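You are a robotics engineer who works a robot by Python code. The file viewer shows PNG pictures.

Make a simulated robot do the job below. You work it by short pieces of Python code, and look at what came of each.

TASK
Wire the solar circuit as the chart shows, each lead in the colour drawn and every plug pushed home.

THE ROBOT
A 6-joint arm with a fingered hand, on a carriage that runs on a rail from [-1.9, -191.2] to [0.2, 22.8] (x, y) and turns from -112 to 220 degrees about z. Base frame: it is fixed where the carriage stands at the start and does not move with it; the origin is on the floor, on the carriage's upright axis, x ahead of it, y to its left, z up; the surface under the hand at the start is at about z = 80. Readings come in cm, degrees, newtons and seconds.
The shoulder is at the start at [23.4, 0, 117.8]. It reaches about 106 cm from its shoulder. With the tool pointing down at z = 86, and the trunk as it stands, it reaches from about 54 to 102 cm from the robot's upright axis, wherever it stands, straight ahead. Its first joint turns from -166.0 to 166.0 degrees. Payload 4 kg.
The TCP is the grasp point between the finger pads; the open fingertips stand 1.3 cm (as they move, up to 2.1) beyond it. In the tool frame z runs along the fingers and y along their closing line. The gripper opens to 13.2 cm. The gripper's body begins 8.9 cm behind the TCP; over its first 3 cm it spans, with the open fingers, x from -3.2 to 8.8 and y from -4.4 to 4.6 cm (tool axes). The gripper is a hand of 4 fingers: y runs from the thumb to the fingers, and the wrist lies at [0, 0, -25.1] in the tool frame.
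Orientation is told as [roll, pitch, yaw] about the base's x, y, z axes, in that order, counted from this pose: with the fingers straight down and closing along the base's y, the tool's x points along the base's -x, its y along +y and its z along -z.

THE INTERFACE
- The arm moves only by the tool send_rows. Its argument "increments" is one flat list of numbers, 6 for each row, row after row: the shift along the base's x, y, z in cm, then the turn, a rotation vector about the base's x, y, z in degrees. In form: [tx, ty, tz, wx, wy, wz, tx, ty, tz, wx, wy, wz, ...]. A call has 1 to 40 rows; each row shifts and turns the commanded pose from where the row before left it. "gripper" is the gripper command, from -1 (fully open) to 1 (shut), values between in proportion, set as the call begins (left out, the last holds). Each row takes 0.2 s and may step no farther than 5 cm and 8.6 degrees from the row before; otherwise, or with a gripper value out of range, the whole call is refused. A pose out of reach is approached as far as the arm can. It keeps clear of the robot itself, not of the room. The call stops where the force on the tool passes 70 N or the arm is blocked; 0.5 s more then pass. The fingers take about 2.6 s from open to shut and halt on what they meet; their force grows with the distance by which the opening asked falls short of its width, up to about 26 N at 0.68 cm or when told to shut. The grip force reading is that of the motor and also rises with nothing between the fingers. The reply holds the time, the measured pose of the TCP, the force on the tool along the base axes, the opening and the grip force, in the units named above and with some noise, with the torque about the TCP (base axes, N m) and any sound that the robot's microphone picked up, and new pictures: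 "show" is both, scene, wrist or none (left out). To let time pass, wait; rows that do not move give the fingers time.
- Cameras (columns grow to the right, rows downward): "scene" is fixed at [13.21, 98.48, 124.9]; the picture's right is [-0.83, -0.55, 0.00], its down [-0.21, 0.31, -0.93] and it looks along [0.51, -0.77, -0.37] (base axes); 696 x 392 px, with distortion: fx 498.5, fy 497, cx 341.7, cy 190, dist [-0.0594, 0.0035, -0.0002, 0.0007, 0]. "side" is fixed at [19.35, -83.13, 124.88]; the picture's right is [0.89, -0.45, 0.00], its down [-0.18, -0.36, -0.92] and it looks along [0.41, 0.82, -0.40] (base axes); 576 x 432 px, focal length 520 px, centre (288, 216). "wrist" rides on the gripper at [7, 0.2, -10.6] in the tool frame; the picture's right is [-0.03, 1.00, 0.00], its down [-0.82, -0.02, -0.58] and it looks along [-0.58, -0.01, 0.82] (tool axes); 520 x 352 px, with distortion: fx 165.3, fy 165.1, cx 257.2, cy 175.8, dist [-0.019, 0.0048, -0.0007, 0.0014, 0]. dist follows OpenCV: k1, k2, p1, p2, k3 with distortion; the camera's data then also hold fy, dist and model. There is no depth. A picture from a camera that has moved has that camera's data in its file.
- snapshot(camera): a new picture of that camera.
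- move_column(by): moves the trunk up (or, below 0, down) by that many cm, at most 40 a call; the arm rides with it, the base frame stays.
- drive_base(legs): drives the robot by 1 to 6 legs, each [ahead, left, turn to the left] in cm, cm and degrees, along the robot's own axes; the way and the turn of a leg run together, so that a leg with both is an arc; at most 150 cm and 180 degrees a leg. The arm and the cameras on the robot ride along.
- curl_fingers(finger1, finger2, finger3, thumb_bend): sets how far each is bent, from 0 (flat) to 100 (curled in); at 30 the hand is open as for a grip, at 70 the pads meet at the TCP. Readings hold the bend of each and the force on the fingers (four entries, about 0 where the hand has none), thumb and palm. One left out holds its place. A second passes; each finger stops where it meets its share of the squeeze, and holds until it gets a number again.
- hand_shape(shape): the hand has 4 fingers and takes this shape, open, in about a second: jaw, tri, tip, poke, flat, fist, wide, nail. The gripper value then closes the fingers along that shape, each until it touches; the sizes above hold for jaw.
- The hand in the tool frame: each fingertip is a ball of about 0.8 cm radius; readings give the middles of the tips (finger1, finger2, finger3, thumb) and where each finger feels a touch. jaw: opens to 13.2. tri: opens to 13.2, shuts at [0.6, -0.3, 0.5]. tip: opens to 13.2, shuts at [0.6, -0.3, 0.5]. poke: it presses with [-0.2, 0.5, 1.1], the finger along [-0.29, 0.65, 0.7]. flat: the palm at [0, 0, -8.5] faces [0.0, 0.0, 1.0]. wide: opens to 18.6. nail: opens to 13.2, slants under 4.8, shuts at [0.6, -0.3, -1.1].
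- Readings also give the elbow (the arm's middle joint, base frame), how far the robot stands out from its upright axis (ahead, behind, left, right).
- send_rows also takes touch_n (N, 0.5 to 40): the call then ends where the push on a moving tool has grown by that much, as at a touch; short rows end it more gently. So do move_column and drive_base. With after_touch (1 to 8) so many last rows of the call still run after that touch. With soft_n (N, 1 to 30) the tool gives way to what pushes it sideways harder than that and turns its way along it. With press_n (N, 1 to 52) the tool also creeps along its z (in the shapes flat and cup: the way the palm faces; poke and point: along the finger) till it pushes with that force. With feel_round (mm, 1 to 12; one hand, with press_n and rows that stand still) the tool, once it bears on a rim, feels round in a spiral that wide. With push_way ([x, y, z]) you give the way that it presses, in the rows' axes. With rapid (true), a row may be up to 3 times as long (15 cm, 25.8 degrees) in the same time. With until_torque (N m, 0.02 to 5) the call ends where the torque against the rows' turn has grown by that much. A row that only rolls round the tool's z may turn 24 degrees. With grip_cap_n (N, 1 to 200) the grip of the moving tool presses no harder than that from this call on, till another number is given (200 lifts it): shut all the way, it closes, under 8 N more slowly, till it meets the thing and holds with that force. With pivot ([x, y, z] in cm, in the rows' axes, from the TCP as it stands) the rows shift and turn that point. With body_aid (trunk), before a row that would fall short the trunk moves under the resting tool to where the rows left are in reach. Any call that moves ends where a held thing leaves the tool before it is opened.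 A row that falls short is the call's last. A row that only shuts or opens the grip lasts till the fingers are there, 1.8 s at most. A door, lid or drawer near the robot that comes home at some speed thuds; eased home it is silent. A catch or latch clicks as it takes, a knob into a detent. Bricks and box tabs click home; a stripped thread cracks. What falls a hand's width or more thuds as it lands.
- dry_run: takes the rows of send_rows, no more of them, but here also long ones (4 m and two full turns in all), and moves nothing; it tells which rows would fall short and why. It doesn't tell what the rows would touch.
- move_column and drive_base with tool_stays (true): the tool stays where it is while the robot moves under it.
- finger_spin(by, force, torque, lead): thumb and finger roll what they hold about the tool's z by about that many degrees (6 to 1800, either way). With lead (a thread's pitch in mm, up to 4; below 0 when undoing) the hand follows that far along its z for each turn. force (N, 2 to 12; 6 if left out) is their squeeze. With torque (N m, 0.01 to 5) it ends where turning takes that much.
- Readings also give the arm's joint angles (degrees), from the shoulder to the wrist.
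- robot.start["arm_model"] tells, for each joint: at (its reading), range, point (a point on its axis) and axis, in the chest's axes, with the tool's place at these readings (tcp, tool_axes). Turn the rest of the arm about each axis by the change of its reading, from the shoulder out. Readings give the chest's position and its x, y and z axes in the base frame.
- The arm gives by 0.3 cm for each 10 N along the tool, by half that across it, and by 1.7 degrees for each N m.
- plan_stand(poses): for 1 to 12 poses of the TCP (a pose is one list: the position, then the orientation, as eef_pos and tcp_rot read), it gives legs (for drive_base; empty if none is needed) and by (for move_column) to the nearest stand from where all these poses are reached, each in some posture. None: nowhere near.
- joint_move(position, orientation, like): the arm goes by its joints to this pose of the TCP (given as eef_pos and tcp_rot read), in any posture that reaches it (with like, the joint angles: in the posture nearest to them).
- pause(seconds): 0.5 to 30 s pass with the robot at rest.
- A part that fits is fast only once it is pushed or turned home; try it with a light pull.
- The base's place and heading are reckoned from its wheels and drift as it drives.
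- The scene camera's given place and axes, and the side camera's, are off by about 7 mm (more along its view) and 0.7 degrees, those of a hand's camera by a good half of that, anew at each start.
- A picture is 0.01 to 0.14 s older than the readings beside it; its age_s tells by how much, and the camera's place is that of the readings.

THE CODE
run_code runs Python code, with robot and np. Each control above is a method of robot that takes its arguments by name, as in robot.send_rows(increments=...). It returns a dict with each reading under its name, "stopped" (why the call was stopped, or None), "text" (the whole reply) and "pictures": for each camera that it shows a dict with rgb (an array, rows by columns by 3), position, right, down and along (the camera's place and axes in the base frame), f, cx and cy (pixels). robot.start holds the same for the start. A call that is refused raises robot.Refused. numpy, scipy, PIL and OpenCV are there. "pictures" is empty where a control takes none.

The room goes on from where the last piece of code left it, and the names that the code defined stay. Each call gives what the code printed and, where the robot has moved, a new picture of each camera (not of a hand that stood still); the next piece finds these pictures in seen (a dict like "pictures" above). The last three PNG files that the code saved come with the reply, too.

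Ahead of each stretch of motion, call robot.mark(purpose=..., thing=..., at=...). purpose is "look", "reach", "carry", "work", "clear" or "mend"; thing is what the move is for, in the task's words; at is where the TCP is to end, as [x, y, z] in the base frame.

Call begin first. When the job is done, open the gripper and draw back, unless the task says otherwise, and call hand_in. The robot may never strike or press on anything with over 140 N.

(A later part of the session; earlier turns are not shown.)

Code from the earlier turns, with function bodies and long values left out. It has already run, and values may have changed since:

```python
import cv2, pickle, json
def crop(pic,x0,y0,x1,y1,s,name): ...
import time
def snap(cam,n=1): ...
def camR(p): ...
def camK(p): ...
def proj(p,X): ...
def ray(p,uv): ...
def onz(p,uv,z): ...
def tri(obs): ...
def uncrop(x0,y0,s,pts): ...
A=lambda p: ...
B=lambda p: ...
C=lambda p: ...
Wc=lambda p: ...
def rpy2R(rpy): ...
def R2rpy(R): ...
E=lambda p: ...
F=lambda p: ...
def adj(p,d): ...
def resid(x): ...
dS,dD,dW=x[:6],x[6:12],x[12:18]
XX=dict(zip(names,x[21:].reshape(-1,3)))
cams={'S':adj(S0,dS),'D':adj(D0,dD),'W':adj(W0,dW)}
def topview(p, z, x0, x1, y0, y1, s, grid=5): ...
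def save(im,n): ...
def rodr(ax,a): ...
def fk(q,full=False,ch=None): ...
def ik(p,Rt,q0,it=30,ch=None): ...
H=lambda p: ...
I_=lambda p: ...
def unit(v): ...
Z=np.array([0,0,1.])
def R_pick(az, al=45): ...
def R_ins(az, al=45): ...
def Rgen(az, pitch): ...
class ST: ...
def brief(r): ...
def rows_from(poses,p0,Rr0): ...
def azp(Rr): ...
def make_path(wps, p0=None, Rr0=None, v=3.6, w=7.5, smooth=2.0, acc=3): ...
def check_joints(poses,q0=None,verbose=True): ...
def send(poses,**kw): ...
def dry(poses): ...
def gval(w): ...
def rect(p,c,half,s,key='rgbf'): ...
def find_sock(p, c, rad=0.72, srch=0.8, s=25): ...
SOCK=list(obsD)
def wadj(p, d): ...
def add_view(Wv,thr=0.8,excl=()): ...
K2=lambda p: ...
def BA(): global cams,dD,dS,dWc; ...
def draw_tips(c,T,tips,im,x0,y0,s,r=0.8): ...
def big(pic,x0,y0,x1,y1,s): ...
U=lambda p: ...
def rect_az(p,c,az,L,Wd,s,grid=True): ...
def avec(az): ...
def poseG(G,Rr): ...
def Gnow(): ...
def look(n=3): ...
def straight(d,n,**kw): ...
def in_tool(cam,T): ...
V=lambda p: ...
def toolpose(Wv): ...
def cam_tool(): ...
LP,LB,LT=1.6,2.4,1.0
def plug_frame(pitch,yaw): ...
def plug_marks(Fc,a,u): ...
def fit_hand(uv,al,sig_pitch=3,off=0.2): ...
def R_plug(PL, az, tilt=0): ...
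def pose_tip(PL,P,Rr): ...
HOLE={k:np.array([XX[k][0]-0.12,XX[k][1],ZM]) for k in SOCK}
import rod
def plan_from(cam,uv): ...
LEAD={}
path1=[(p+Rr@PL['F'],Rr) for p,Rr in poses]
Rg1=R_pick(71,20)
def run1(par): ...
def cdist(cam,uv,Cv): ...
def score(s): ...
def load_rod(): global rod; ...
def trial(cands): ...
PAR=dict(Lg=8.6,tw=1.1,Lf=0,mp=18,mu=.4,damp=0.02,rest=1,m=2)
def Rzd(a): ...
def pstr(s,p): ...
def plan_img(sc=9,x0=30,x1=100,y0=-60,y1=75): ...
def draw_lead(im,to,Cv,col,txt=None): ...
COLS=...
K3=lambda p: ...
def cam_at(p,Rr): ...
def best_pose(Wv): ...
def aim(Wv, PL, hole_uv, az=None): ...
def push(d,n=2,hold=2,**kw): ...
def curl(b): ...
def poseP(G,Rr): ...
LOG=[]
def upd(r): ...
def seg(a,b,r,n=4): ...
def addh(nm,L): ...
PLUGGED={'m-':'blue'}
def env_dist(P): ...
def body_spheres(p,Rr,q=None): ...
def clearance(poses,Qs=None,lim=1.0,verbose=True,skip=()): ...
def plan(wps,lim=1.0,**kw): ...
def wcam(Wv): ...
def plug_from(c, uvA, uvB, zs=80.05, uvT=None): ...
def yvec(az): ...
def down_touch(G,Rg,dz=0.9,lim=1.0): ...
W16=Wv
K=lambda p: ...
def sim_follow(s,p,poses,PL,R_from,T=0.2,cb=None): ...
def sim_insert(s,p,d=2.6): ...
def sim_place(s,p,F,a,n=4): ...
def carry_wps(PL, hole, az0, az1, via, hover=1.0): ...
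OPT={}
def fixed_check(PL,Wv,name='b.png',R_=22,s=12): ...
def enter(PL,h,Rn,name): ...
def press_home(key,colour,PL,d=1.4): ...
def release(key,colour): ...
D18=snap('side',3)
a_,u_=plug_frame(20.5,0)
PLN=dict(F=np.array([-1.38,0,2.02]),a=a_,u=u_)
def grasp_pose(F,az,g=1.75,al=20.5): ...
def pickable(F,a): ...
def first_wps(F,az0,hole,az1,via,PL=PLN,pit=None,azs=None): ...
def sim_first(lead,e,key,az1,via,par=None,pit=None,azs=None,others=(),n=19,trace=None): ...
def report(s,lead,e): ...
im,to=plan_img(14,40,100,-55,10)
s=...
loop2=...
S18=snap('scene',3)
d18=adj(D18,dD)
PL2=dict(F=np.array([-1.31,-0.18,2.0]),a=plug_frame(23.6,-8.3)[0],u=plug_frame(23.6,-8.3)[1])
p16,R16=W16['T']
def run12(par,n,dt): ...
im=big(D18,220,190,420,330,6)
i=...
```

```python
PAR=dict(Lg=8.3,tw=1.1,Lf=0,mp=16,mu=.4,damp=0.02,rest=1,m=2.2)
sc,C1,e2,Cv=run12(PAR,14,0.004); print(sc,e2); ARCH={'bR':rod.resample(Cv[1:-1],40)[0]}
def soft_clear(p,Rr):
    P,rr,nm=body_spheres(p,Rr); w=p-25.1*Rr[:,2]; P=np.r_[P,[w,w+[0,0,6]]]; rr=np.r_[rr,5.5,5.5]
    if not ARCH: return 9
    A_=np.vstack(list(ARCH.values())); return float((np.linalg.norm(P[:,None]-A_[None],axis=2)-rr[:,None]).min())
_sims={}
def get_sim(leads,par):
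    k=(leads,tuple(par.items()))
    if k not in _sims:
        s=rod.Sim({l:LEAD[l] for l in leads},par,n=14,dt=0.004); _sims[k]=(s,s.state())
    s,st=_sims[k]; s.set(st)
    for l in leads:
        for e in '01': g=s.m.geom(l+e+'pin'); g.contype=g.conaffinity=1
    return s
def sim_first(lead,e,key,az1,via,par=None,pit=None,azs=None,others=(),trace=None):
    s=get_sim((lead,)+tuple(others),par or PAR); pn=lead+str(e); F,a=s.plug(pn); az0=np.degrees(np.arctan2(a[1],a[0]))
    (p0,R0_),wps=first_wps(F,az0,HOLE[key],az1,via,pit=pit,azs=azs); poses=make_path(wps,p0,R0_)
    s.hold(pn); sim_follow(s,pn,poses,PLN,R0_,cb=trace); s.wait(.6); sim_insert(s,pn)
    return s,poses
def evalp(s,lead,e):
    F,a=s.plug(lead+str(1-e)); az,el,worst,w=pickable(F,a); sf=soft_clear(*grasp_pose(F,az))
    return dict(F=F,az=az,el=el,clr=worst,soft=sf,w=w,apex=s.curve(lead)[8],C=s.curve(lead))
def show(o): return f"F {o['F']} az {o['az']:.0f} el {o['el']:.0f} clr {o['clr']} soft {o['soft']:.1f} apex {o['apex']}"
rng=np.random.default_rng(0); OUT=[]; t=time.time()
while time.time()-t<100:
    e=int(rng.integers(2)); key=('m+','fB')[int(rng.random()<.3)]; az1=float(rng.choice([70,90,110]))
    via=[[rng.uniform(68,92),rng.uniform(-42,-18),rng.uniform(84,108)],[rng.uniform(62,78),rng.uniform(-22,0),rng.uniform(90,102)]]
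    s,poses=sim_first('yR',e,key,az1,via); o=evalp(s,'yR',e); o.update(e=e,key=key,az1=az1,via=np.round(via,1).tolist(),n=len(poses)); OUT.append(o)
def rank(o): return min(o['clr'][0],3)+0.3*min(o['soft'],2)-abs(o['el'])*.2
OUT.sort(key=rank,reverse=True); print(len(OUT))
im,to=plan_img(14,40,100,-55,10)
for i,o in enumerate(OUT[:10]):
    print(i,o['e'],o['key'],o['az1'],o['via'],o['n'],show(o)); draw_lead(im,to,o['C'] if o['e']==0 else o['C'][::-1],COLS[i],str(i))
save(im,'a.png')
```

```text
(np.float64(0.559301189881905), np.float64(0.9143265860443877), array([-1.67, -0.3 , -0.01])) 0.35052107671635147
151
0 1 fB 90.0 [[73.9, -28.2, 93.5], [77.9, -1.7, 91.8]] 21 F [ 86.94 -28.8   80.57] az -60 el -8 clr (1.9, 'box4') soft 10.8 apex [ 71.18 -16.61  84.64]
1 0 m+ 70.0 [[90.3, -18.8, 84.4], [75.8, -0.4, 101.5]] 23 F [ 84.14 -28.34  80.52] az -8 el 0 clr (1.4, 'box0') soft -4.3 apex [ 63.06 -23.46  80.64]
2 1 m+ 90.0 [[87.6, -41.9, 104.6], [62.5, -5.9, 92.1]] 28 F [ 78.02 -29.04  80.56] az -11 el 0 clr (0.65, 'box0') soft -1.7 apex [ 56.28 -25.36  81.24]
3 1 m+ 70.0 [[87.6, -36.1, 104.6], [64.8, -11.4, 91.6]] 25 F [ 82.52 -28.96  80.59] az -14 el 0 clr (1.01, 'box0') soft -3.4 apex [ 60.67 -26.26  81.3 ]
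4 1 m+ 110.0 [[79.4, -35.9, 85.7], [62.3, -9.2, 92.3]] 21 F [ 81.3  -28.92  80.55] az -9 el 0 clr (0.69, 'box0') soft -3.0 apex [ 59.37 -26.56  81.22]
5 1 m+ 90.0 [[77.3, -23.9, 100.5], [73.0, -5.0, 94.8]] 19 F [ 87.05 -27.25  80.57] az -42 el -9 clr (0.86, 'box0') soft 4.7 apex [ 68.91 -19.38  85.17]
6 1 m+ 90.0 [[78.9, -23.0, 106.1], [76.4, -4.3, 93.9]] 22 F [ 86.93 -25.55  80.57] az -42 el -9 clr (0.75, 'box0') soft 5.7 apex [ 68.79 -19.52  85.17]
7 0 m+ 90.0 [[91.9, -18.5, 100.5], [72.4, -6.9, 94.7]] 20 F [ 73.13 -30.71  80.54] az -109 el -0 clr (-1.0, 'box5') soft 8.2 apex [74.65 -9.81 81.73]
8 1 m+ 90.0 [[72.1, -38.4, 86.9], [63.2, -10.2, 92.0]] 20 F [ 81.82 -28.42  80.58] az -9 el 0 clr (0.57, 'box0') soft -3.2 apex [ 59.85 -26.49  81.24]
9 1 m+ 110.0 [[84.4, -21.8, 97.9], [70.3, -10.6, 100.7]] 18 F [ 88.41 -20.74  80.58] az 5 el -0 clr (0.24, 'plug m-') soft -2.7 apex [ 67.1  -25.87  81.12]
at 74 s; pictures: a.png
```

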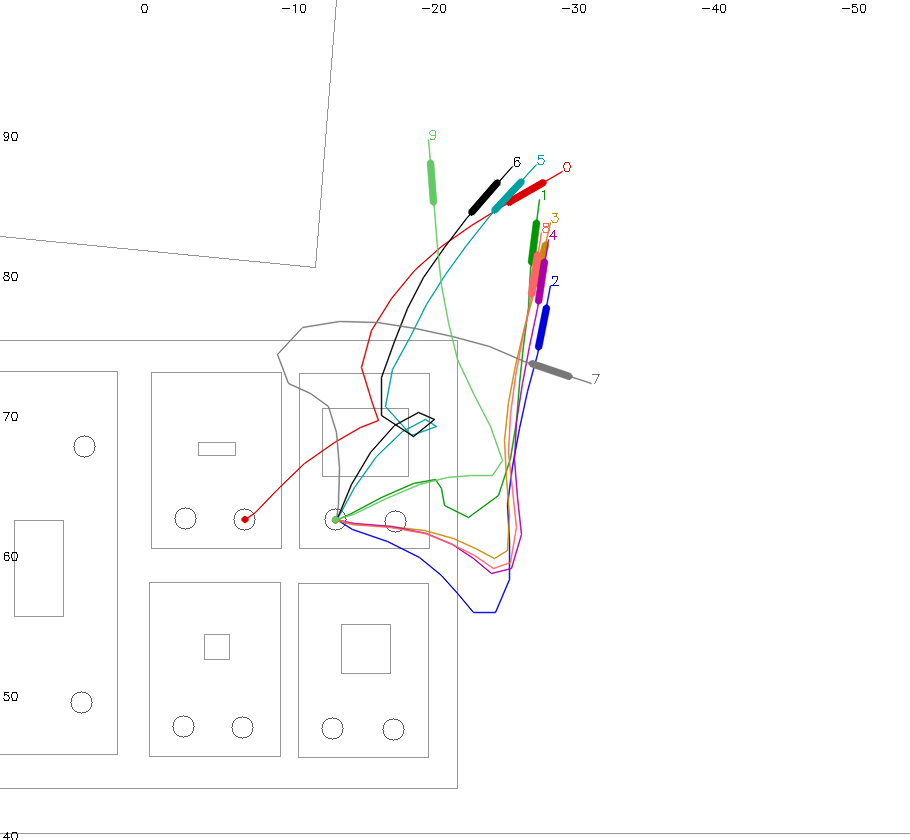

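```python
def grasp_pose(F,az,g=1.75,al=20.5,el=0):
    a=avec(az)*np.cos(np.radians(el))+Z*np.sin(np.radians(el)); G=F-g*a
    G[2]=max(G[2],F[2]+0.22+(0.1 if el<-4 else 0)); return poseG(G,Rgen(az,al-min(el,0)))
def pickable(F,a):
    az=np.degrees(np.arctan2(a[1],a[0])); el=np.degrees(np.arcsin(a[2])); p,Rr=grasp_pose(F,az,el=el)
    P,rr,nm=body_spheres(p,Rr); w=p-25.1*Rr[:,2]; P=np.r_[P,[w]]; rr=np.r_[rr,5.5]
    zs=F[2]-0.55; worst=(9,'')
    for k,d in env_dist(P).items():
        top=80 if k=='table' else (rod.BOXES[int(k[3:])][2][1] if k.startswith('box') else 99)
        if top<zs+0.25: continue
        d=(d-rr).min()
        if d<worst[0]: worst=(round(float(d),2),k)
    return az,el,worst,w
def evalp(s,lead,e):
    F,a=s.plug(lead+str(1-e)); az,el,worst,w=pickable(F,a); sf=soft_clear(*grasp_pose(F,az,el=el))
    return dict(F=F,az=az,el=el,clr=worst,soft=sf,w=w,apex=s.curve(lead)[8],C=s.curve(lead))
def rank(o):
    flat=min(abs(o['F'][2]-z) for z in (80.55,84.65,86.15))
    return min(o['clr'][0],3)+0.3*min(o['soft'],2)-max(0,-o['el']-14)*.2-max(0,o['el']-2)*.4-max(0,flat-.3)*2
PARS=[PAR,dict(PAR,Lg=7.8,mu=.55),dict(PAR,Lg=8.8,mu=.3,mp=13),dict(PAR,tw=.7,mp=22,mu=.5)]
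def robust(lead,e,key,az1,via,**kw):
    os_=[]
    for par in PARS:
        s,poses=sim_first(lead,e,key,az1,via,par,**kw); os_.append(evalp(s,lead,e))
    return os_,poses
OUT=[]; t=time.time()
while time.time()-t<130:
    az1=float(rng.choice([75,95,115])); via=np.round([[rng.uniform(74,84),rng.uniform(-26,-14),rng.uniform(87,100)],[rng.uniform(68,78),rng.uniform(-10,0),rng.uniform(89,96)]],1).tolist()
    os_,poses=robust('yR',1,'m+',az1,via); OUT.append((np.mean([rank(o) for o in os_])+.5*min(rank(o) for o in os_)-.03*len(poses),az1,via,os_,len(poses)))
OUT.sort(key=lambda a:-a[0]); print(len(OUT))
im,to=plan_img(14,40,100,-55,10)
for i,(sc,az1,via,os_,n) in enumerate(OUT[:5]):
    print('%.2f'%sc,az1,via,n)
    for o in os_:
        print('    ',show(o))
        if i<2: draw_lead(im,to,o['C'][::-1],COLS[i])
save(im,'a.png')
```

```text
54
0.47 95.0 [[80.3, -19.4, 92.1], [75.3, -0.6, 91.8]] 19
     F [ 89.81 -26.03  80.56] az -40 el -7 clr (2.19, 'chart') soft 7.4 apex [ 71.15 -17.41  84.27]
     F [ 87.44 -29.26  80.54] az -58 el -4 clr (3.13, 'chart') soft 10.3 apex [ 71.09 -18.58  84.27]
     F [ 83.19 -19.37  80.58] az 18 el -4 clr (-0.6, 'box5') soft -3.7 apex [ 62.62 -27.14  81.45]
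     F [ 87.11 -29.39  80.59] az -55 el -1 clr (2.27, 'box4') soft 8.7 apex [ 71.17 -16.82  84.27]
0.25 115.0 [[76.6, -20.1, 97.2], [75.0, -1.7, 92.8]] 19
     F [ 87.64 -27.06  80.54] az -39 el -10 clr (2.62, 'box5') soft 5.6 apex [ 70.18 -15.84  85.17]
     F [ 86.45 -30.14  80.54] az -54 el -2 clr (2.16, 'box0') soft 7.3 apex [ 72.17 -14.59  84.28]
     F [ 85.74 -21.59  80.63] az 11 el 1 clr (-0.92, 'box5') soft -2.8 apex [ 64.41 -27.1   81.32]
     F [ 86.68 -28.67  80.55] az -54 el -1 clr (2.0, 'box0') soft 8.1 apex [ 71.54 -14.44  84.27]
0.20 115.0 [[78.1, -24.9, 89.5], [77.8, -0.4, 89.0]] 21
     F [ 88.95 -28.8   80.57] az -45 el -7 clr (3.71, 'box0') soft 7.2 apex [ 71.36 -17.73  84.27]
     F [ 86.47 -30.28  80.54] az -54 el -5 clr (2.69, 'box0') soft 7.4 apex [ 69.88 -19.4   85.25]
     F [ 81.8  -18.14  80.58] az 22 el -5 clr (-0.9, 'box10') soft -3.7 apex [ 61.83 -27.19  81.35]
     F [ 86.86 -29.9   80.54] az -55 el -0 clr (1.86, 'box4') soft 8.1 apex [ 70.5  -19.23  85.3 ]
-0.26 95.0 [[77.2, -21.4, 98.7], [74.5, -6.0, 95.5]] 18
     F [ 87.54 -26.86  80.54] az -39 el -10 clr (2.51, 'box5') soft 5.6 apex [ 68.95 -20.23  85.19]
     F [ 86.95 -28.95  80.58] az -42 el -4 clr (1.67, 'box0') soft 3.8 apex [ 69.32 -17.97  85.17]
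     F [ 83.67 -22.4   80.64] az 10 el 2 clr (-0.81, 'box5') soft -4.4 apex [ 62.16 -27.18  81.34]
     F [ 86.72 -28.7   80.57] az -40 el -5 clr (1.49, 'box5') soft 3.5 apex [ 68.73 -18.51  85.17]
-0.50 95.0 [[80.4, -22.8, 96.2], [75.0, -5.6, 94.8]] 18
     F [ 87.82 -25.48  80.57] az -38 el -9 clr (2.48, 'box5') soft 6.0 apex [ 69.14 -19.11  85.17]
     F [ 87.03 -29.31  80.54] az -40 el -5 clr (1.6, 'box0') soft 2.9 apex [ 69.89 -17.31  85.17]
     F [ 83.75 -21.26  80.64] az 13 el 2 clr (-1.0, 'box5') soft -4.1 apex [ 62.53 -27.19  81.35]
     F [ 86.33 -27.8   80.54] az -43 el -2 clr (1.0, 'box0') soft 4.2 apex [ 68.91 -16.63  85.17]
at 74 s; pictures: a.png
```

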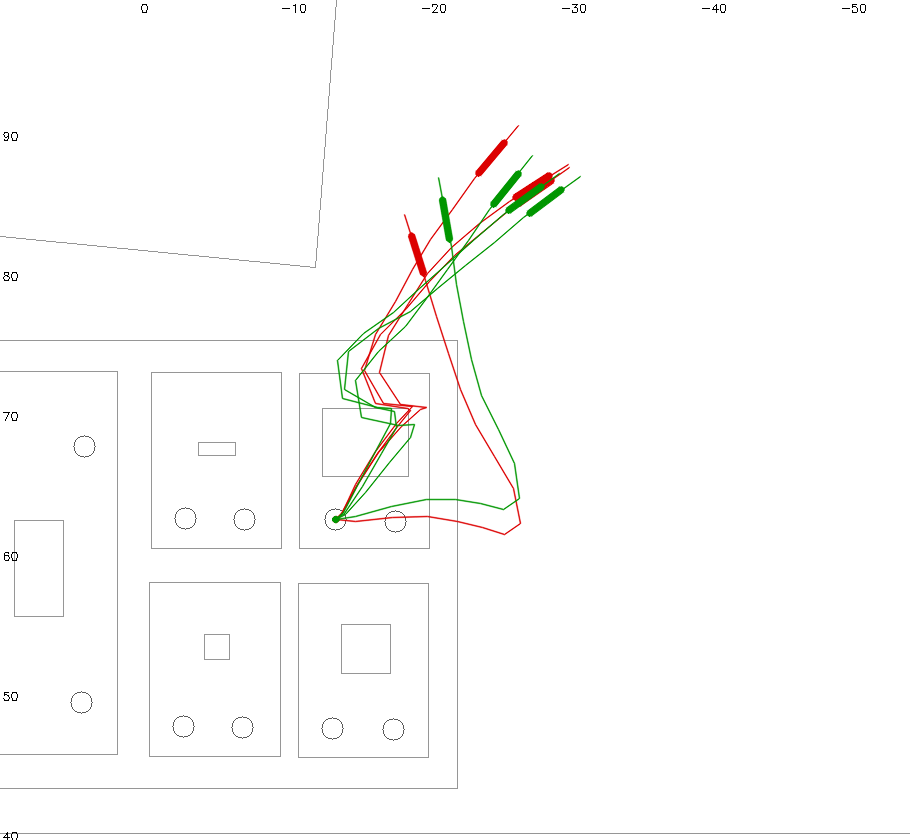

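```python
def search(lead,sampler,T1=60,top=8,others=()):
    O=[]; t=time.time()
    while time.time()-t<T1:
        c=sampler(); s,poses=sim_first(lead,others=others,**c); o=evalp(s,lead,c['e']); O.append((rank(o)-.02*len(poses),c,o))
    O.sort(key=lambda a:-a[0]); R_=[]
    for sc,c,o in O[:top]:
        os_,poses=robust(lead,others=others,**c); R_.append((np.mean([rank(o) for o in os_])+.5*min(rank(o) for o in os_)-.03*len(poses),c,os_,len(poses)))
    R_.sort(key=lambda a:-a[0]); print(len(O),'tried; good share',np.mean([o[0]>1 for o in O])); return R_
def showR(R_,n=4,box=(40,100,-55,10),sc=14,name='a.png'):
    im,to=plan_img(sc,*box)
    for i,(sc,c,os_,nn) in enumerate(R_[:n]):
        print(i,'%.2f'%sc,c,nn)
        for o in os_:
            print('    ',show(o))
            if i<3: draw_lead(im,to,o['C'][::(1 if c['e']==0 else -1)],COLS[i])
    save(im,name)
U_=rng.uniform
def rv(*b): return [round(float(U_(*x)),1) for x in b]
R1=search('yR',lambda:dict(e=0,key=str(rng.choice(['m+','fB'])),az1=float(rng.choice([75,95,115])),via=[rv((84,98),(-34,-19),(86,106)),rv((72,82),(-16,-2),(89,100))]),T1=70)
showR(R1)
R2=search('yR',lambda:dict(e=1,key='fB',az1=float(rng.choice([60,90,120])),via=[rv((74,84),(-26,-14),(87,100)),rv((68,78),(-8,4),(89,96))]),T1=25,top=6)
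showR(R2,name='b.png')
```

```text
89 tried; good share 0.0
0 -0.02 {'e': 0, 'key': 'm+', 'az1': 115.0, 'via': [[94.0, -32.8, 104.8], [75.9, -7.2, 90.9]]} 25
     F [ 78.92 -35.4   80.53] az -78 el -0 clr (0.4, 'box0') soft 7.9 apex [ 75.4  -13.7   81.68]
     F [ 81.7  -31.01  80.54] az -65 el 0 clr (-0.28, 'box5') soft 7.9 apex [ 73.62 -10.5   82.06]
     F [ 52.11 -28.91  80.5 ] az -166 el 1 clr (0.4, 'box0') soft 1.5 apex [ 72.29 -22.88  83.06]
     F [ 81.4  -29.88  80.49] az -70 el 0 clr (-0.35, 'box5') soft 9.9 apex [75.1  -8.98 82.56]
1 -0.95 {'e': 0, 'key': 'm+', 'az1': 95.0, 'via': [[94.7, -20.4, 93.9], [81.2, -6.5, 95.7]]} 20
     F [ 73.89 -35.4   80.55] az -96 el 0 clr (0.37, 'box0') soft 9.4 apex [ 75.64 -13.67  81.77]
     F [ 77.81 -30.74  80.55] az -86 el 0 clr (-0.87, 'box5') soft 9.6 apex [ 72.55 -10.27  82.28]
     F [ 46.36 -23.29  80.59] az 177 el 0 clr (-1.0, 'box7') soft 1.6 apex [ 67.85 -26.53  82.22]
     F [ 77.35 -27.64  80.52] az -83 el -0 clr (-1.1, 'box5') soft 8.6 apex [74.5  -6.42 83.48]
2 -1.00 {'e': 0, 'key': 'm+', 'az1': 115.0, 'via': [[85.0, -33.5, 93.6], [80.7, -14.1, 89.1]]} 20
     F [ 54.81 -27.54  80.54] az -168 el 0 clr (-0.17, 'box5') soft 2.8 apex [ 74.96 -21.09  82.73]
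     F [ 78.44 -30.53  80.55] az -83 el 0 clr (-0.75, 'box5') soft 9.8 apex [75.13 -9.23 82.56]
     F [ 77.76 -10.14  80.53] az 72 el -10 clr (-1.0, 'box5') soft 7.2 apex [ 68.38 -28.75  85.38]
     F [ 77.71 -27.24  80.54] az -81 el 0 clr (-1.09, 'box5') soft 8.6 apex [74.4  -6.03 83.53]
3 -1.04 {'e': 0, 'key': 'm+', 'az1': 75.0, 'via': [[96.8, -21.4, 87.9], [78.8, -9.1, 98.0]]} 20
     F [ 68.11 -37.09  80.55] az -109 el 0 clr (0.7, 'box5') soft 7.6 apex [ 75.38 -16.51  82.45]
     F [ 77.37 -29.55  80.52] az -87 el 0 clr (-0.94, 'box5') soft 9.4 apex [74.81 -8.44 83.19]
     F [ 43.05 -23.21  80.49] az 174 el 0 clr (-1.0, 'box7') soft 0.9 apex [ 64.39 -26.46  82.33]
     F [ 77.27 -27.8   80.54] az -85 el 0 clr (-1.09, 'box5') soft 8.8 apex [74.51 -6.63 83.5 ]
37 tried; good share 0.24324324324324326
0 2.61 {'e': 1, 'key': 'fB', 'az1': 120.0, 'via': [[74.8, -25.6, 87.6], [72.5, -3.8, 94.0]]} 19
     F [ 86.86 -29.38  80.55] az -60 el -7 clr (3.62, 'chart') soft 10.9 apex [ 71.16 -16.78  84.7 ]
     F [ 86.77 -29.78  80.55] az -57 el -2 clr (2.77, 'box4') soft 8.8 apex [ 70.57 -17.73  85.28]
     F [ 86.07 -21.93  80.53] az -11 el -14 clr (0.38, 'box5') soft 1.1 apex [ 64.84 -22.24  84.45]
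     F [ 86.67 -30.04  80.54] az -55 el -6 clr (3.23, 'box0') soft 8.4 apex [ 71.39 -15.61  84.43]
1 2.15 {'e': 1, 'key': 'fB', 'az1': 120.0, 'via': [[74.7, -14.4, 89.0], [76.8, -1.7, 91.2]]} 17
     F [ 88.33 -25.83  80.57] az -32 el -5 clr (1.77, 'box0') soft 3.0 apex [ 68.23 -21.56  85.21]
     F [ 87.42 -29.18  80.56] az -53 el -2 clr (2.78, 'box4') soft 8.3 apex [ 70.53 -18.1   85.3 ]
     F [ 85.84 -18.08  80.54] az 2 el -14 clr (0.25, 'chart') soft 0.7 apex [ 64.96 -22.38  84.77]
     F [ 87.1  -29.26  80.54] az -58 el -4 clr (3.26, 'box0') soft 10.0 apex [ 70.93 -17.57  85.13]
2 0.81 {'e': 1, 'key': 'fB', 'az1': 90.0, 'via': [[80.0, -15.9, 96.7], [69.2, -2.0, 92.3]]} 17
     F [ 89.04 -22.72  80.55] az -22 el -4 clr (1.43, 'box5') soft 2.1 apex [ 68.5  -21.33  85.52]
     F [ 87.88 -27.26  80.53] az -49 el -0 clr (1.78, 'box13') soft 7.8 apex [ 70.25 -19.95  86.02]
     F [ 85.44 -15.9   80.53] az 8 el -14 clr (-0.83, 'chart') soft 0.4 apex [ 65.12 -22.27  85.14]
     F [ 87.39 -27.82  80.55] az -50 el -3 clr (2.4, 'box0') soft 8.0 apex [ 70.14 -18.    85.58]
3 0.60 {'e': 1, 'key': 'fB', 'az1': 120.0, 'via': [[80.1, -23.3, 96.9], [71.7, -1.6, 91.5]]} 19
     F [ 88.6  -24.5   80.56] az -28 el -5 clr (1.56, 'box5') soft 2.6 apex [ 68.22 -21.46  85.25]
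     F [ 87.78 -28.42  80.54] az -50 el -0 clr (1.84, 'box4') soft 7.5 apex [ 70.1  -20.01  85.63]
     F [ 86.96 -17.88  80.55] az 0 el -11 clr (-0.43, 'chart') soft -0.1 apex [ 66.16 -22.28  85.12]
     F [ 86.91 -27.03  80.57] az -43 el -0 clr (0.89, 'box0') soft 5.0 apex [ 68.99 -20.06  87.07]
at 74 s; pictures: a.png, b.png
```

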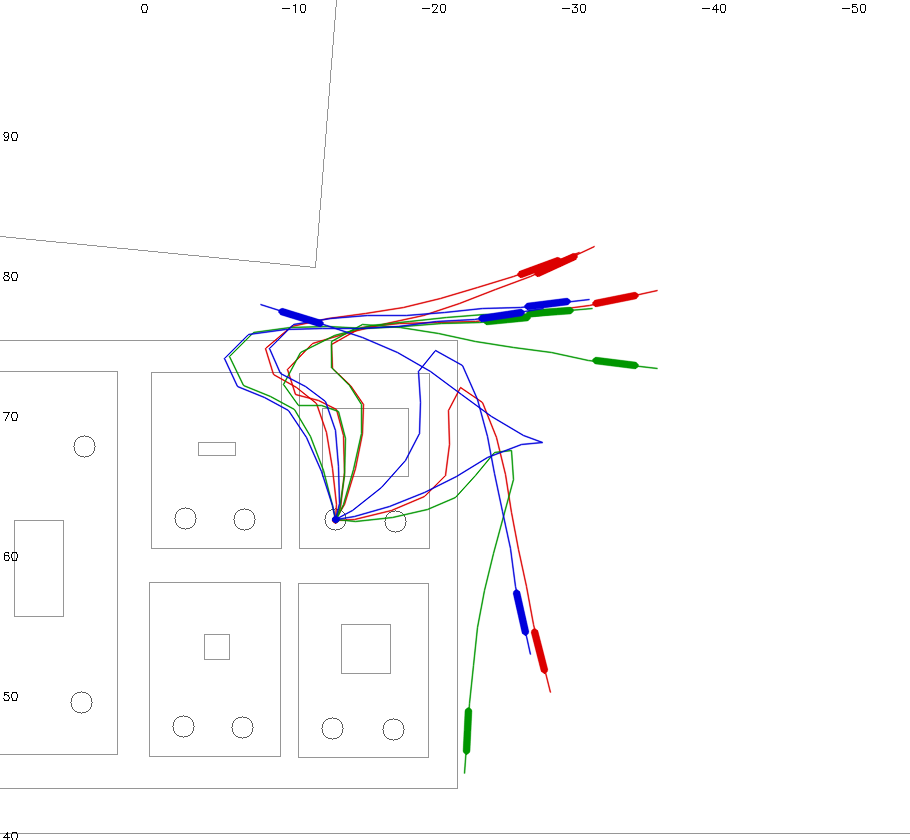

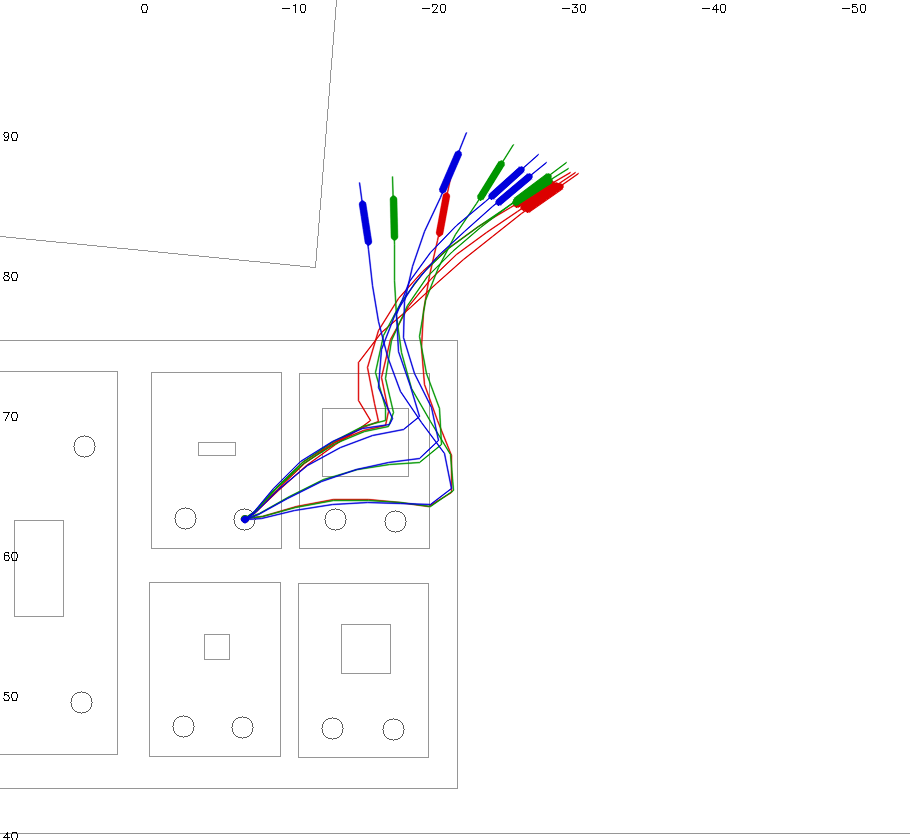

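```python
def away(d=2.5,up=4.0):
    az,_=azp(ST.cR); return (ST.cp+avec(az)*d+[0,0,up],ST.cR)
def softpath(poses):
    v=[soft_clear(*p) for p in poses]; print('soft',np.round(v,0).astype(int).tolist())
Fq=np.array([80.35,-26.2,80.55]); azq=80
pg,Rg=grasp_pose(Fq,azq)
wps=[away(),poseG([58,-18,97],Rgen(45,92)),poseG([74,-27,93],Rgen(72,40)),(pg+[0,0,3.0],Rg)]
poses=plan(wps); softpath(poses); dry(poses)
q,ok=ik(pg,Rg,check_joints(poses,verbose=False)[-1]); print(q,ok)
for az in (-20,-40,-60):
    p2,R2=grasp_pose(np.array([87,-29,80.55]),az,el=-5); print(az,ik(p2,R2,[10,50,110,-50,-60+120,90]),ik(p2,R2,[10,50,110,60,60,-90]))
```

```text
rows 18 q end [ 43.98  86.24  45.66  51.84  98.97 -51.33] margin [119.32  31.76  10.8  112.16  16.03  88.  ] max step [ 3.99  9.6  12.76 13.82  8.53 19.96]
close: [(('tip', 'plug snd+'), (0.9, 0))]
soft [1, 2, 3, 4, 5, 4, 4, 4, 3, 3, 5, 6, 8, 10, 11, 12, 14, 15]
dry: every row is in reach
fingertips at the last pose, as now bent (base frame): [[81.7, -28.6, 87.8], [81.8, -28.1, 83.8], [78.2, -27.5, 83.8], [78.0, -27.7, 87.7]]
[ 43.98  90.72  40.6   51.91  99.33 -50.86] True
-20 (array([  26.72,   66.6 ,  111.17, -186.85,   62.29,  270.29]), True) (array([ 26.72,  66.6 , 111.17, 173.15,  62.29, -89.71]), True)
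-40 (array([  16.52,   66.87,  109.11, -155.68,   60.83,  268.17]), True) (array([ 16.52,  66.87, 109.11, 204.32,  60.83, -91.83]), True)
-60 (array([   8.84,   68.51,  100.09, -123.76,   57.73,  259.5 ]), True) (array([   8.84,   68.51,  100.09,  236.24,   57.73, -100.5 ]), True)
at 74 s; pictures: scene, wrist, side
```

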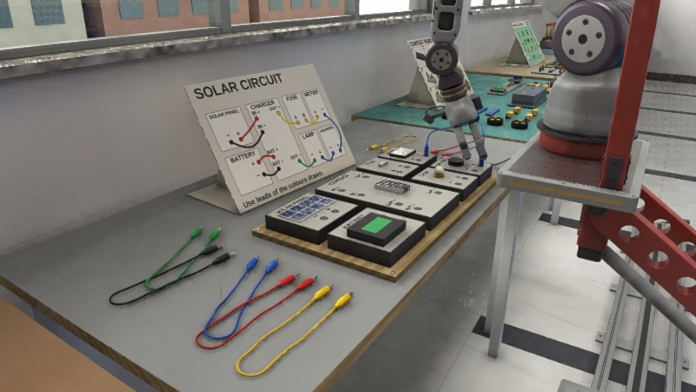

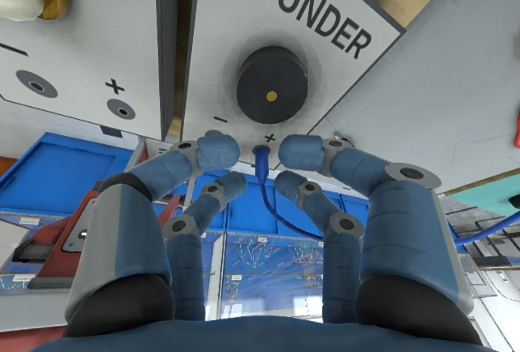

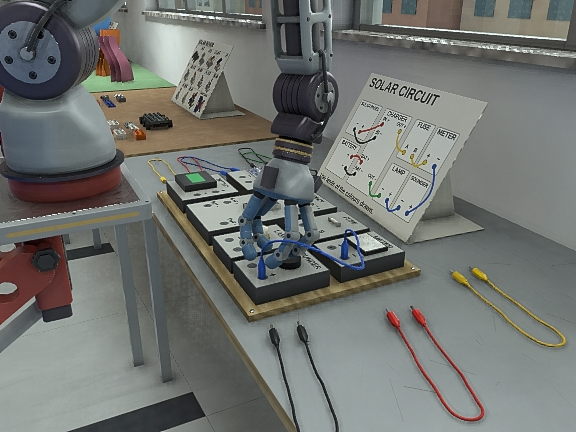

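```python
robot.mark(purpose='reach',thing='first plug of the right yellow lead',at=list(pg))
send(poses)
Wv=look(); K4=lambda p: uncrop(225,135,12,p); crop(Wv,225,135,305,225,12,'a.png')
```

```text
t 78.1 stop None pos [80.04, -27.73, 85.71] rot [-0.6, 69.5, -100.7] F [-1.4, -0.6, -0.1] w 2.31 g 0.0 ff [0.0, 0.1, 0.0, 0.0, 0.1, 0.0] q [44.1, 85.8, 0.0, 46.6, 51.7, 98.7, -51.6]
   err [-0.03  0.03  0.08] [ 0.04  0.21 -0.14]
at 78 s; pictures: scene, wrist, side, a.png
```

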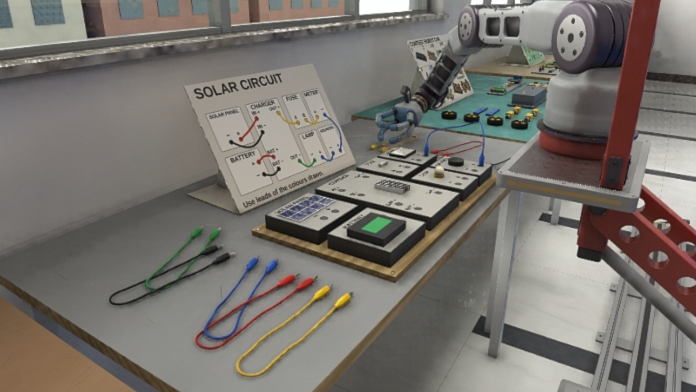

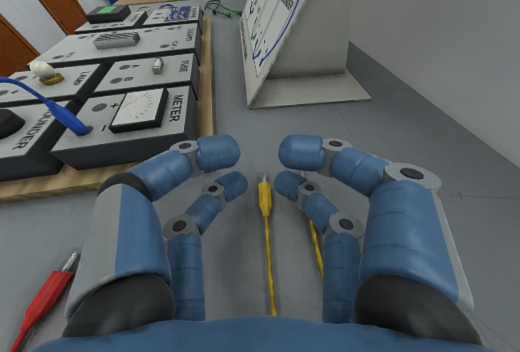

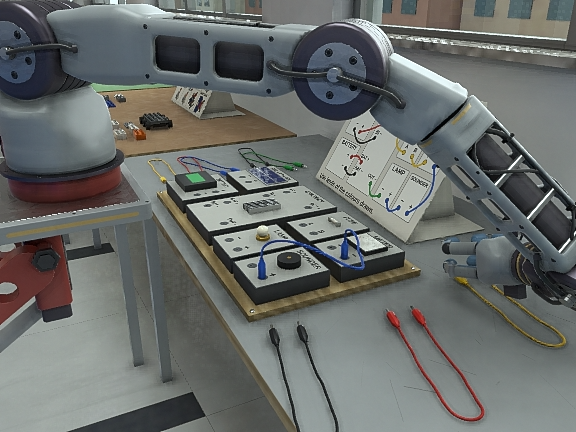

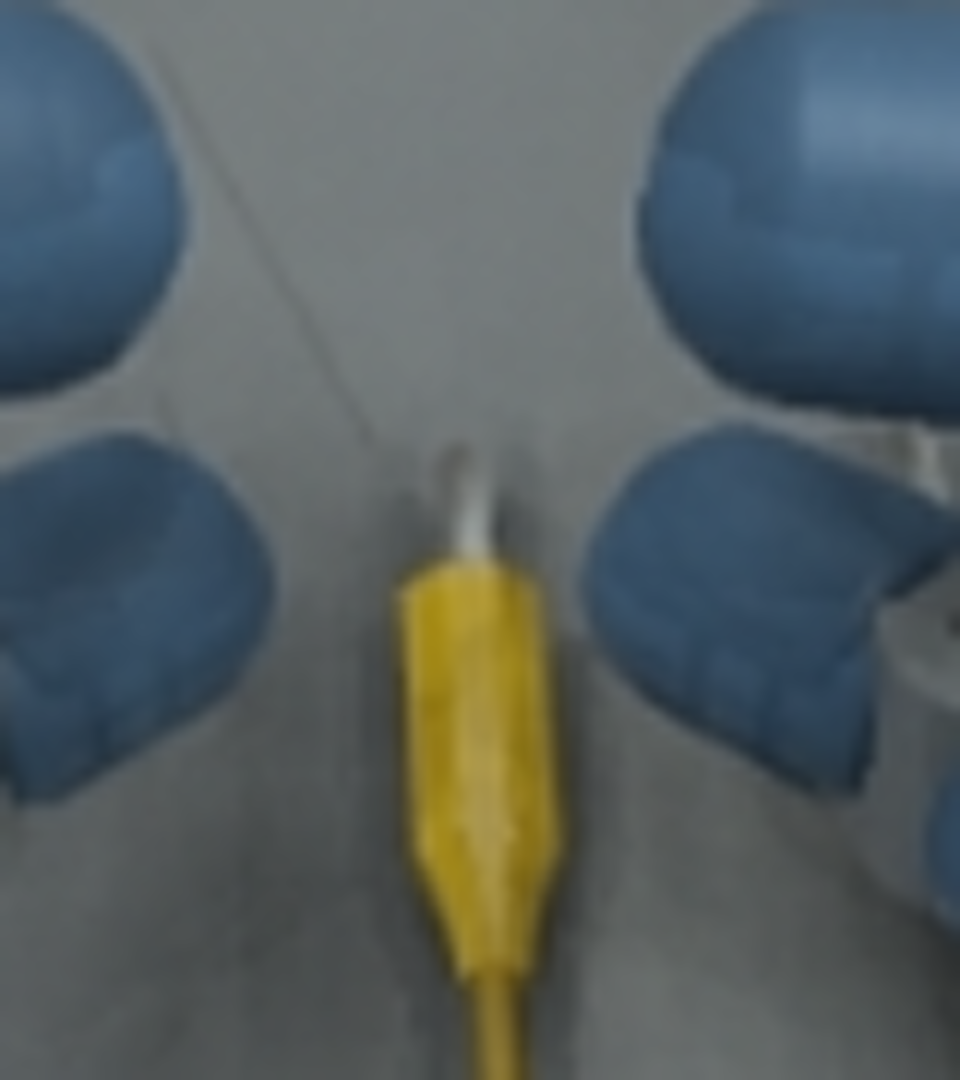

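```python
def sync():
    pass
def pick(Wv,F,az,el=0,g=1.8,dy=0,al=20.5,close=True):
    pb,Rb=best_pose(Wv); off=ST.cp-pb; daz=azp(ST.cR)[0]-azp(Rb)[0]; daz=(daz+180)%360-180
    p,Rg=grasp_pose(F,az+daz,g=g,el=el,al=al); p=p+off+dy*yvec(az)
    ps=make_path([(p+[0,0,.4],Rg)],v=1.0,w=3,acc=2); clearance([(p,Rg)],lim=0.4)
    ps+=[(p+[0,0,.4-.15*k],Rg) for k in range(1,7)]
    ps+=[(ps[-1][0]-[0,0,.17],Rg)]*3
    r=send(ps,touch_n=4.0,after_touch=3); ST.cR=Rg
    tt=r.get('touch') or [None]*4; print('G',Gnow(),'mean',r.get('mean force'),tt)
    good=tt[0] is None and tt[3] is None and any(t is not None for t in tt) and all(t is None or (abs(t[1])<2.3 and t[2]>0.7) for t in tt)
    Wa=look(2); ims=[big(Wa,225,135,305,225,9)]
    if good and close:
        curl(75); Wa=look(2); ims.append(big(Wa,225,135,305,225,9))
    else: print('NOT CLOSED')
    save(np.hstack(ims),'a.png'); return Wa
Fq,azq=plug_from(wcam(Wv),K4((468,558)),K4((496,968)),uvT=K4((462,440)))
Wg=pick(Wv,Fq,azq)
```

```text
pin 1.57 F [ 80.52 -25.95  80.6 ] az 81.3 len 3.44
close: [(('dist', 'table'), (-0.12, 0)), (('tip', 'table'), (-0.04, 0))]
t 81.8 stop None pos [80.39, -27.66, 82.68] rot [0.4, 69.5, -98.4] F [-0.7, -1.5, 6.9] w 2.29 g 3.5 ff [0.0, 5.5, 1.2, 0.1, 0.1, 0.0] q [43.6, 91.8, 0.0, 37.9, 51.5, 100.8, -50.1]
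   err [ 0.   -0.06  0.73] [-0.02 -0.14 -0.26]
G [ 80.37 -27.82  80.82] mean [-0.34, -1.06, 5.86] [None, [-2.3, 1.67, 1.53], [-2.39, -1.8, 1.27], None]
curl 75 bend [70.0, 69.0, 68.0, 52.0] ff [0.0, 5.0, 6.6, 0.0, 0.0, 0.0] F [0.03, 0.48, 4.9] [[1.79, 1.7, -1.34], [-1.8, 1.1, 0.41], [-1.85, -1.34, 0.45], [1.77, -2.04, -1.1]] [None, [-2.01, 0.71, 0.56], [-2.15, -0.89, 0.75], None] None
at 83 s; pictures: scene, wrist, side, a.png
```

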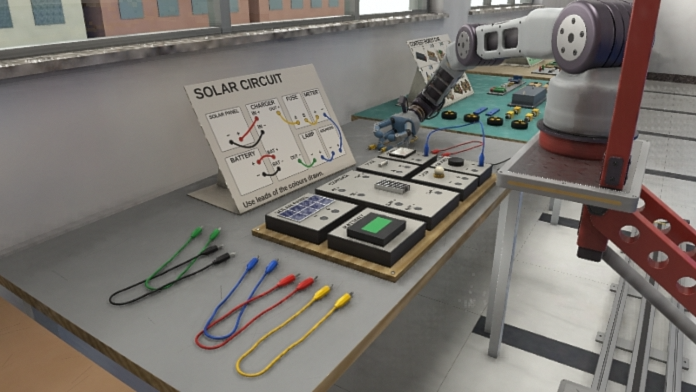

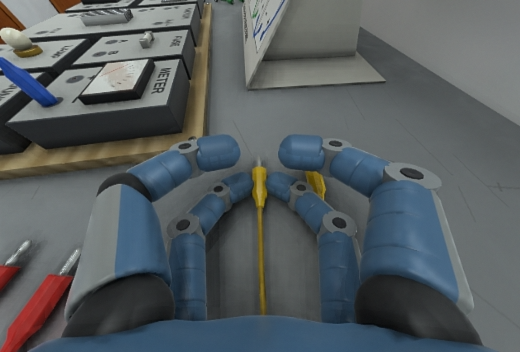

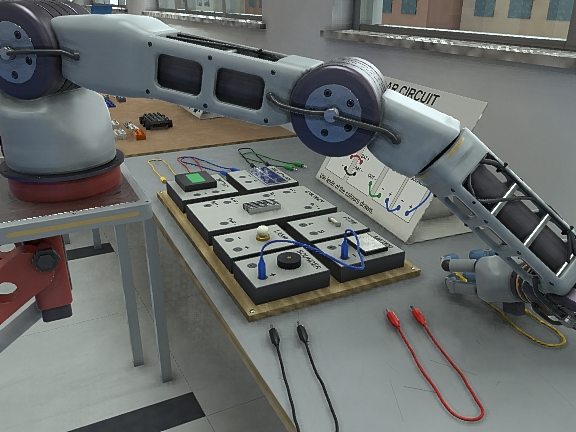

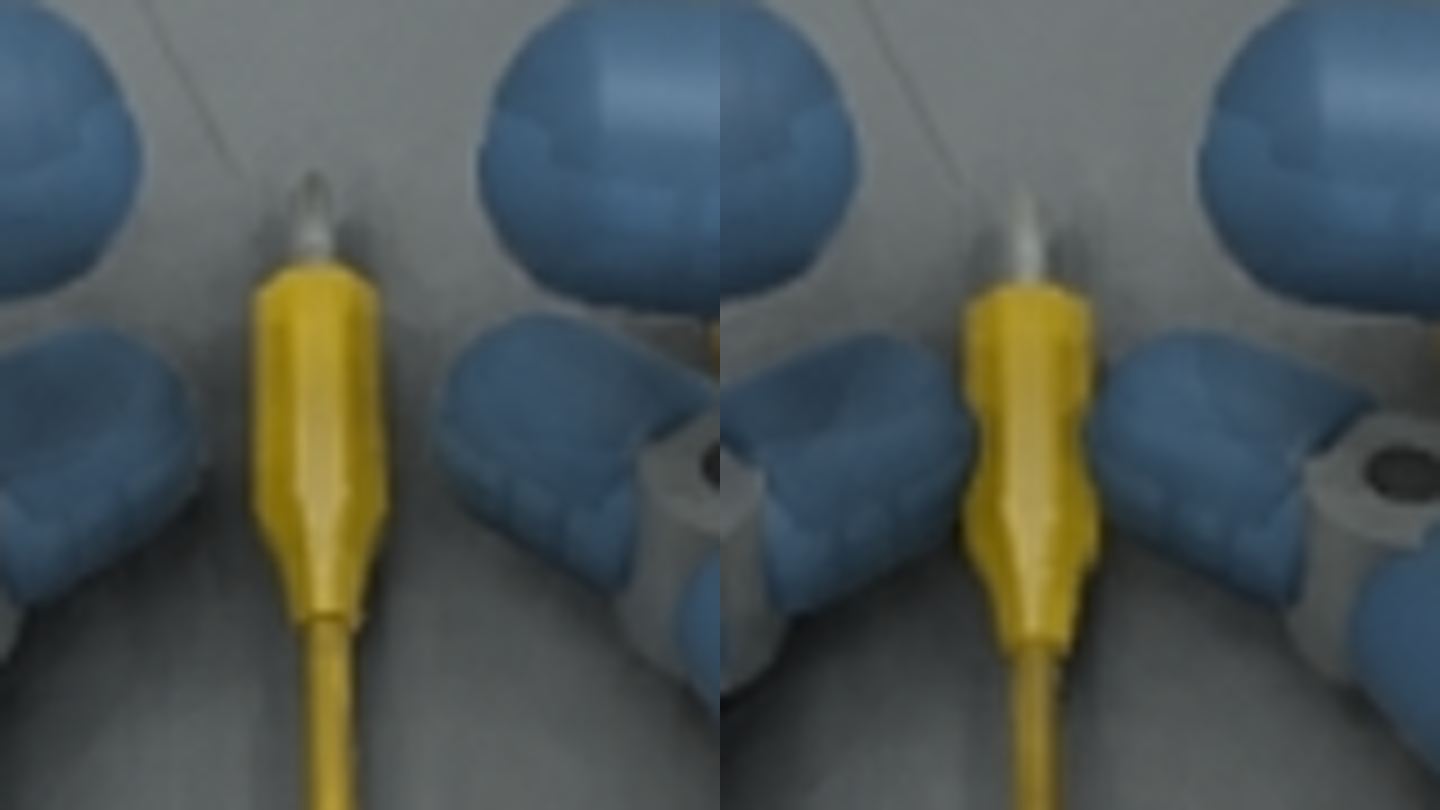

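```python
print([l for l in LOG[-2]['text'].split('\n') if 'touch' in l or 'row' in l], LOG[-2].keys())
def resync(Wv,dz=0.0):
    pb,Rb=best_pose(Wv); ST.cp=pb+[0,0,dz]
resync(Wg,-0.12)
K5=lambda p: uncrop(225,135,9,np.array(p)-[720,0])
PL=fit_hand(K5([(1025,185),(1030,284),(1035,505),(1037,643)]),20.5)
for k in SOCK:
    if k not in ('m-','snd+'): HOLE[k][:2]=XX[k][:2]+[-0.12,0]
HOLE['fB'][1]-=.06; HOLE['m+'][1]+=.13; HOLE['snd-'][1]+=.12; HOLE['lamp+'][1]-=.05
def carry_first(PL,key,az1,via,pit=None,azs=None,**kw):
    az0=azp(ST.cR)[0]; az0+=360*round((kw.pop('az0',az0)-az0)/360)
    _,wps=first_wps(np.zeros(3),az0,HOLE[key],az1,via,PL,pit,azs); wps[0]=(ST.cp+[0,0,2.0],ST.cR)
    poses=plan(wps,**kw); softpath(poses); clearance([pose_tip(PL,HOLE[key]-[0,0,1.2],wps[-1][1])]); return poses
poses=carry_first(PL,'fB',120,[[74.8,-25.0,87.8],[72.8,-3.5,93.5]]); dry(poses)
robot.mark(purpose='carry',thing='yellow plug to FUSE B',at=list(poses[-1][0]))
r=send(poses); print(r.get('touch'))
def hover_look():
    Wv=look(); crop(Wv,220,110,305,220,11,'a.png'); ST.D=adj(snap('side',2),dD); ST.S=adj(snap('scene',2),dS); return Wv
Wh=hover_look(); crop(ST.D,300,170,576,360,4.5,'b.png')
```

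```text
['touch: [-, [-2.3, 1.67, 1.53], [-2.39, -1.8, 1.27], -]', 'a touch in row 9; it went on from row 11'] dict_keys(['stopped', 'text', 'time', 'eef_pos', 'tcp_rot', 'contact_force', 'mean force', 'torque', 'width', 'grip_force', 'shape', 'bend', 'finger forces', 'fingertips', 'touch', 'joint angles', 'elbow', "joints allow a turn about the tool's z of", 'a touch in row 9; it went on from row 11', 'trunk travel left (down, up)', 'robot x, y, heading', 'stands out', 'chest position', 'chest axes'])
F [-1.39 -0.18  2.01] pitch 21.1 yaw -0.6 g 1.65 tip [-0.81 -0.2   3.5 ] res [ 0.53  0.32 -0.55 -0.42 -0.15  1.74  0.3  -0.49 -0.05  0.21]
rows 19 q end [  -3.46   37.39  140.88 -113.84   20.39   87.11] margin [120.4   26.1    6.12  50.16  14.2   84.89] max step [ 5.43  6.64  8.52 45.37  8.47 44.92]
close: [(('dist', 'table'), (0.7, 0)), (('tip', 'table'), (0.78, 0))]
soft [16, 15, 14, 12, 11, 10, 9, 9, 9, 9, 10, 12, 15, 15, 13, 11, 10, 9, 9]
close: []
dry: every row is in reach
fingertips at the last pose, as now bent (base frame): [[62.4, -3.0, 88.7], [63.8, -6.8, 88.4], [61.7, -8.0, 88.4], [59.2, -4.9, 88.5]]
t 87.6 stop None pos [62.08, -5.64, 88.12] rot [0.8, -21.0, -60.4] F [0.2, 0.4, -0.4] w 2.31 g 4.3 ff [0.1, 4.2, 4.2, 0.0, 0.0, 0.0] q [-3.4, 37.2, 0.0, 141.0, -114.3, 20.3, 87.6]
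   err [ 0.06  0.12 -0.03] [ 0.22 -0.1  -0.11]
[None, [-1.79, 0.22, 0.32], [-1.81, -0.93, 0.39], None]
at 88 s; pictures: scene, wrist, side, a.png, b.png
```

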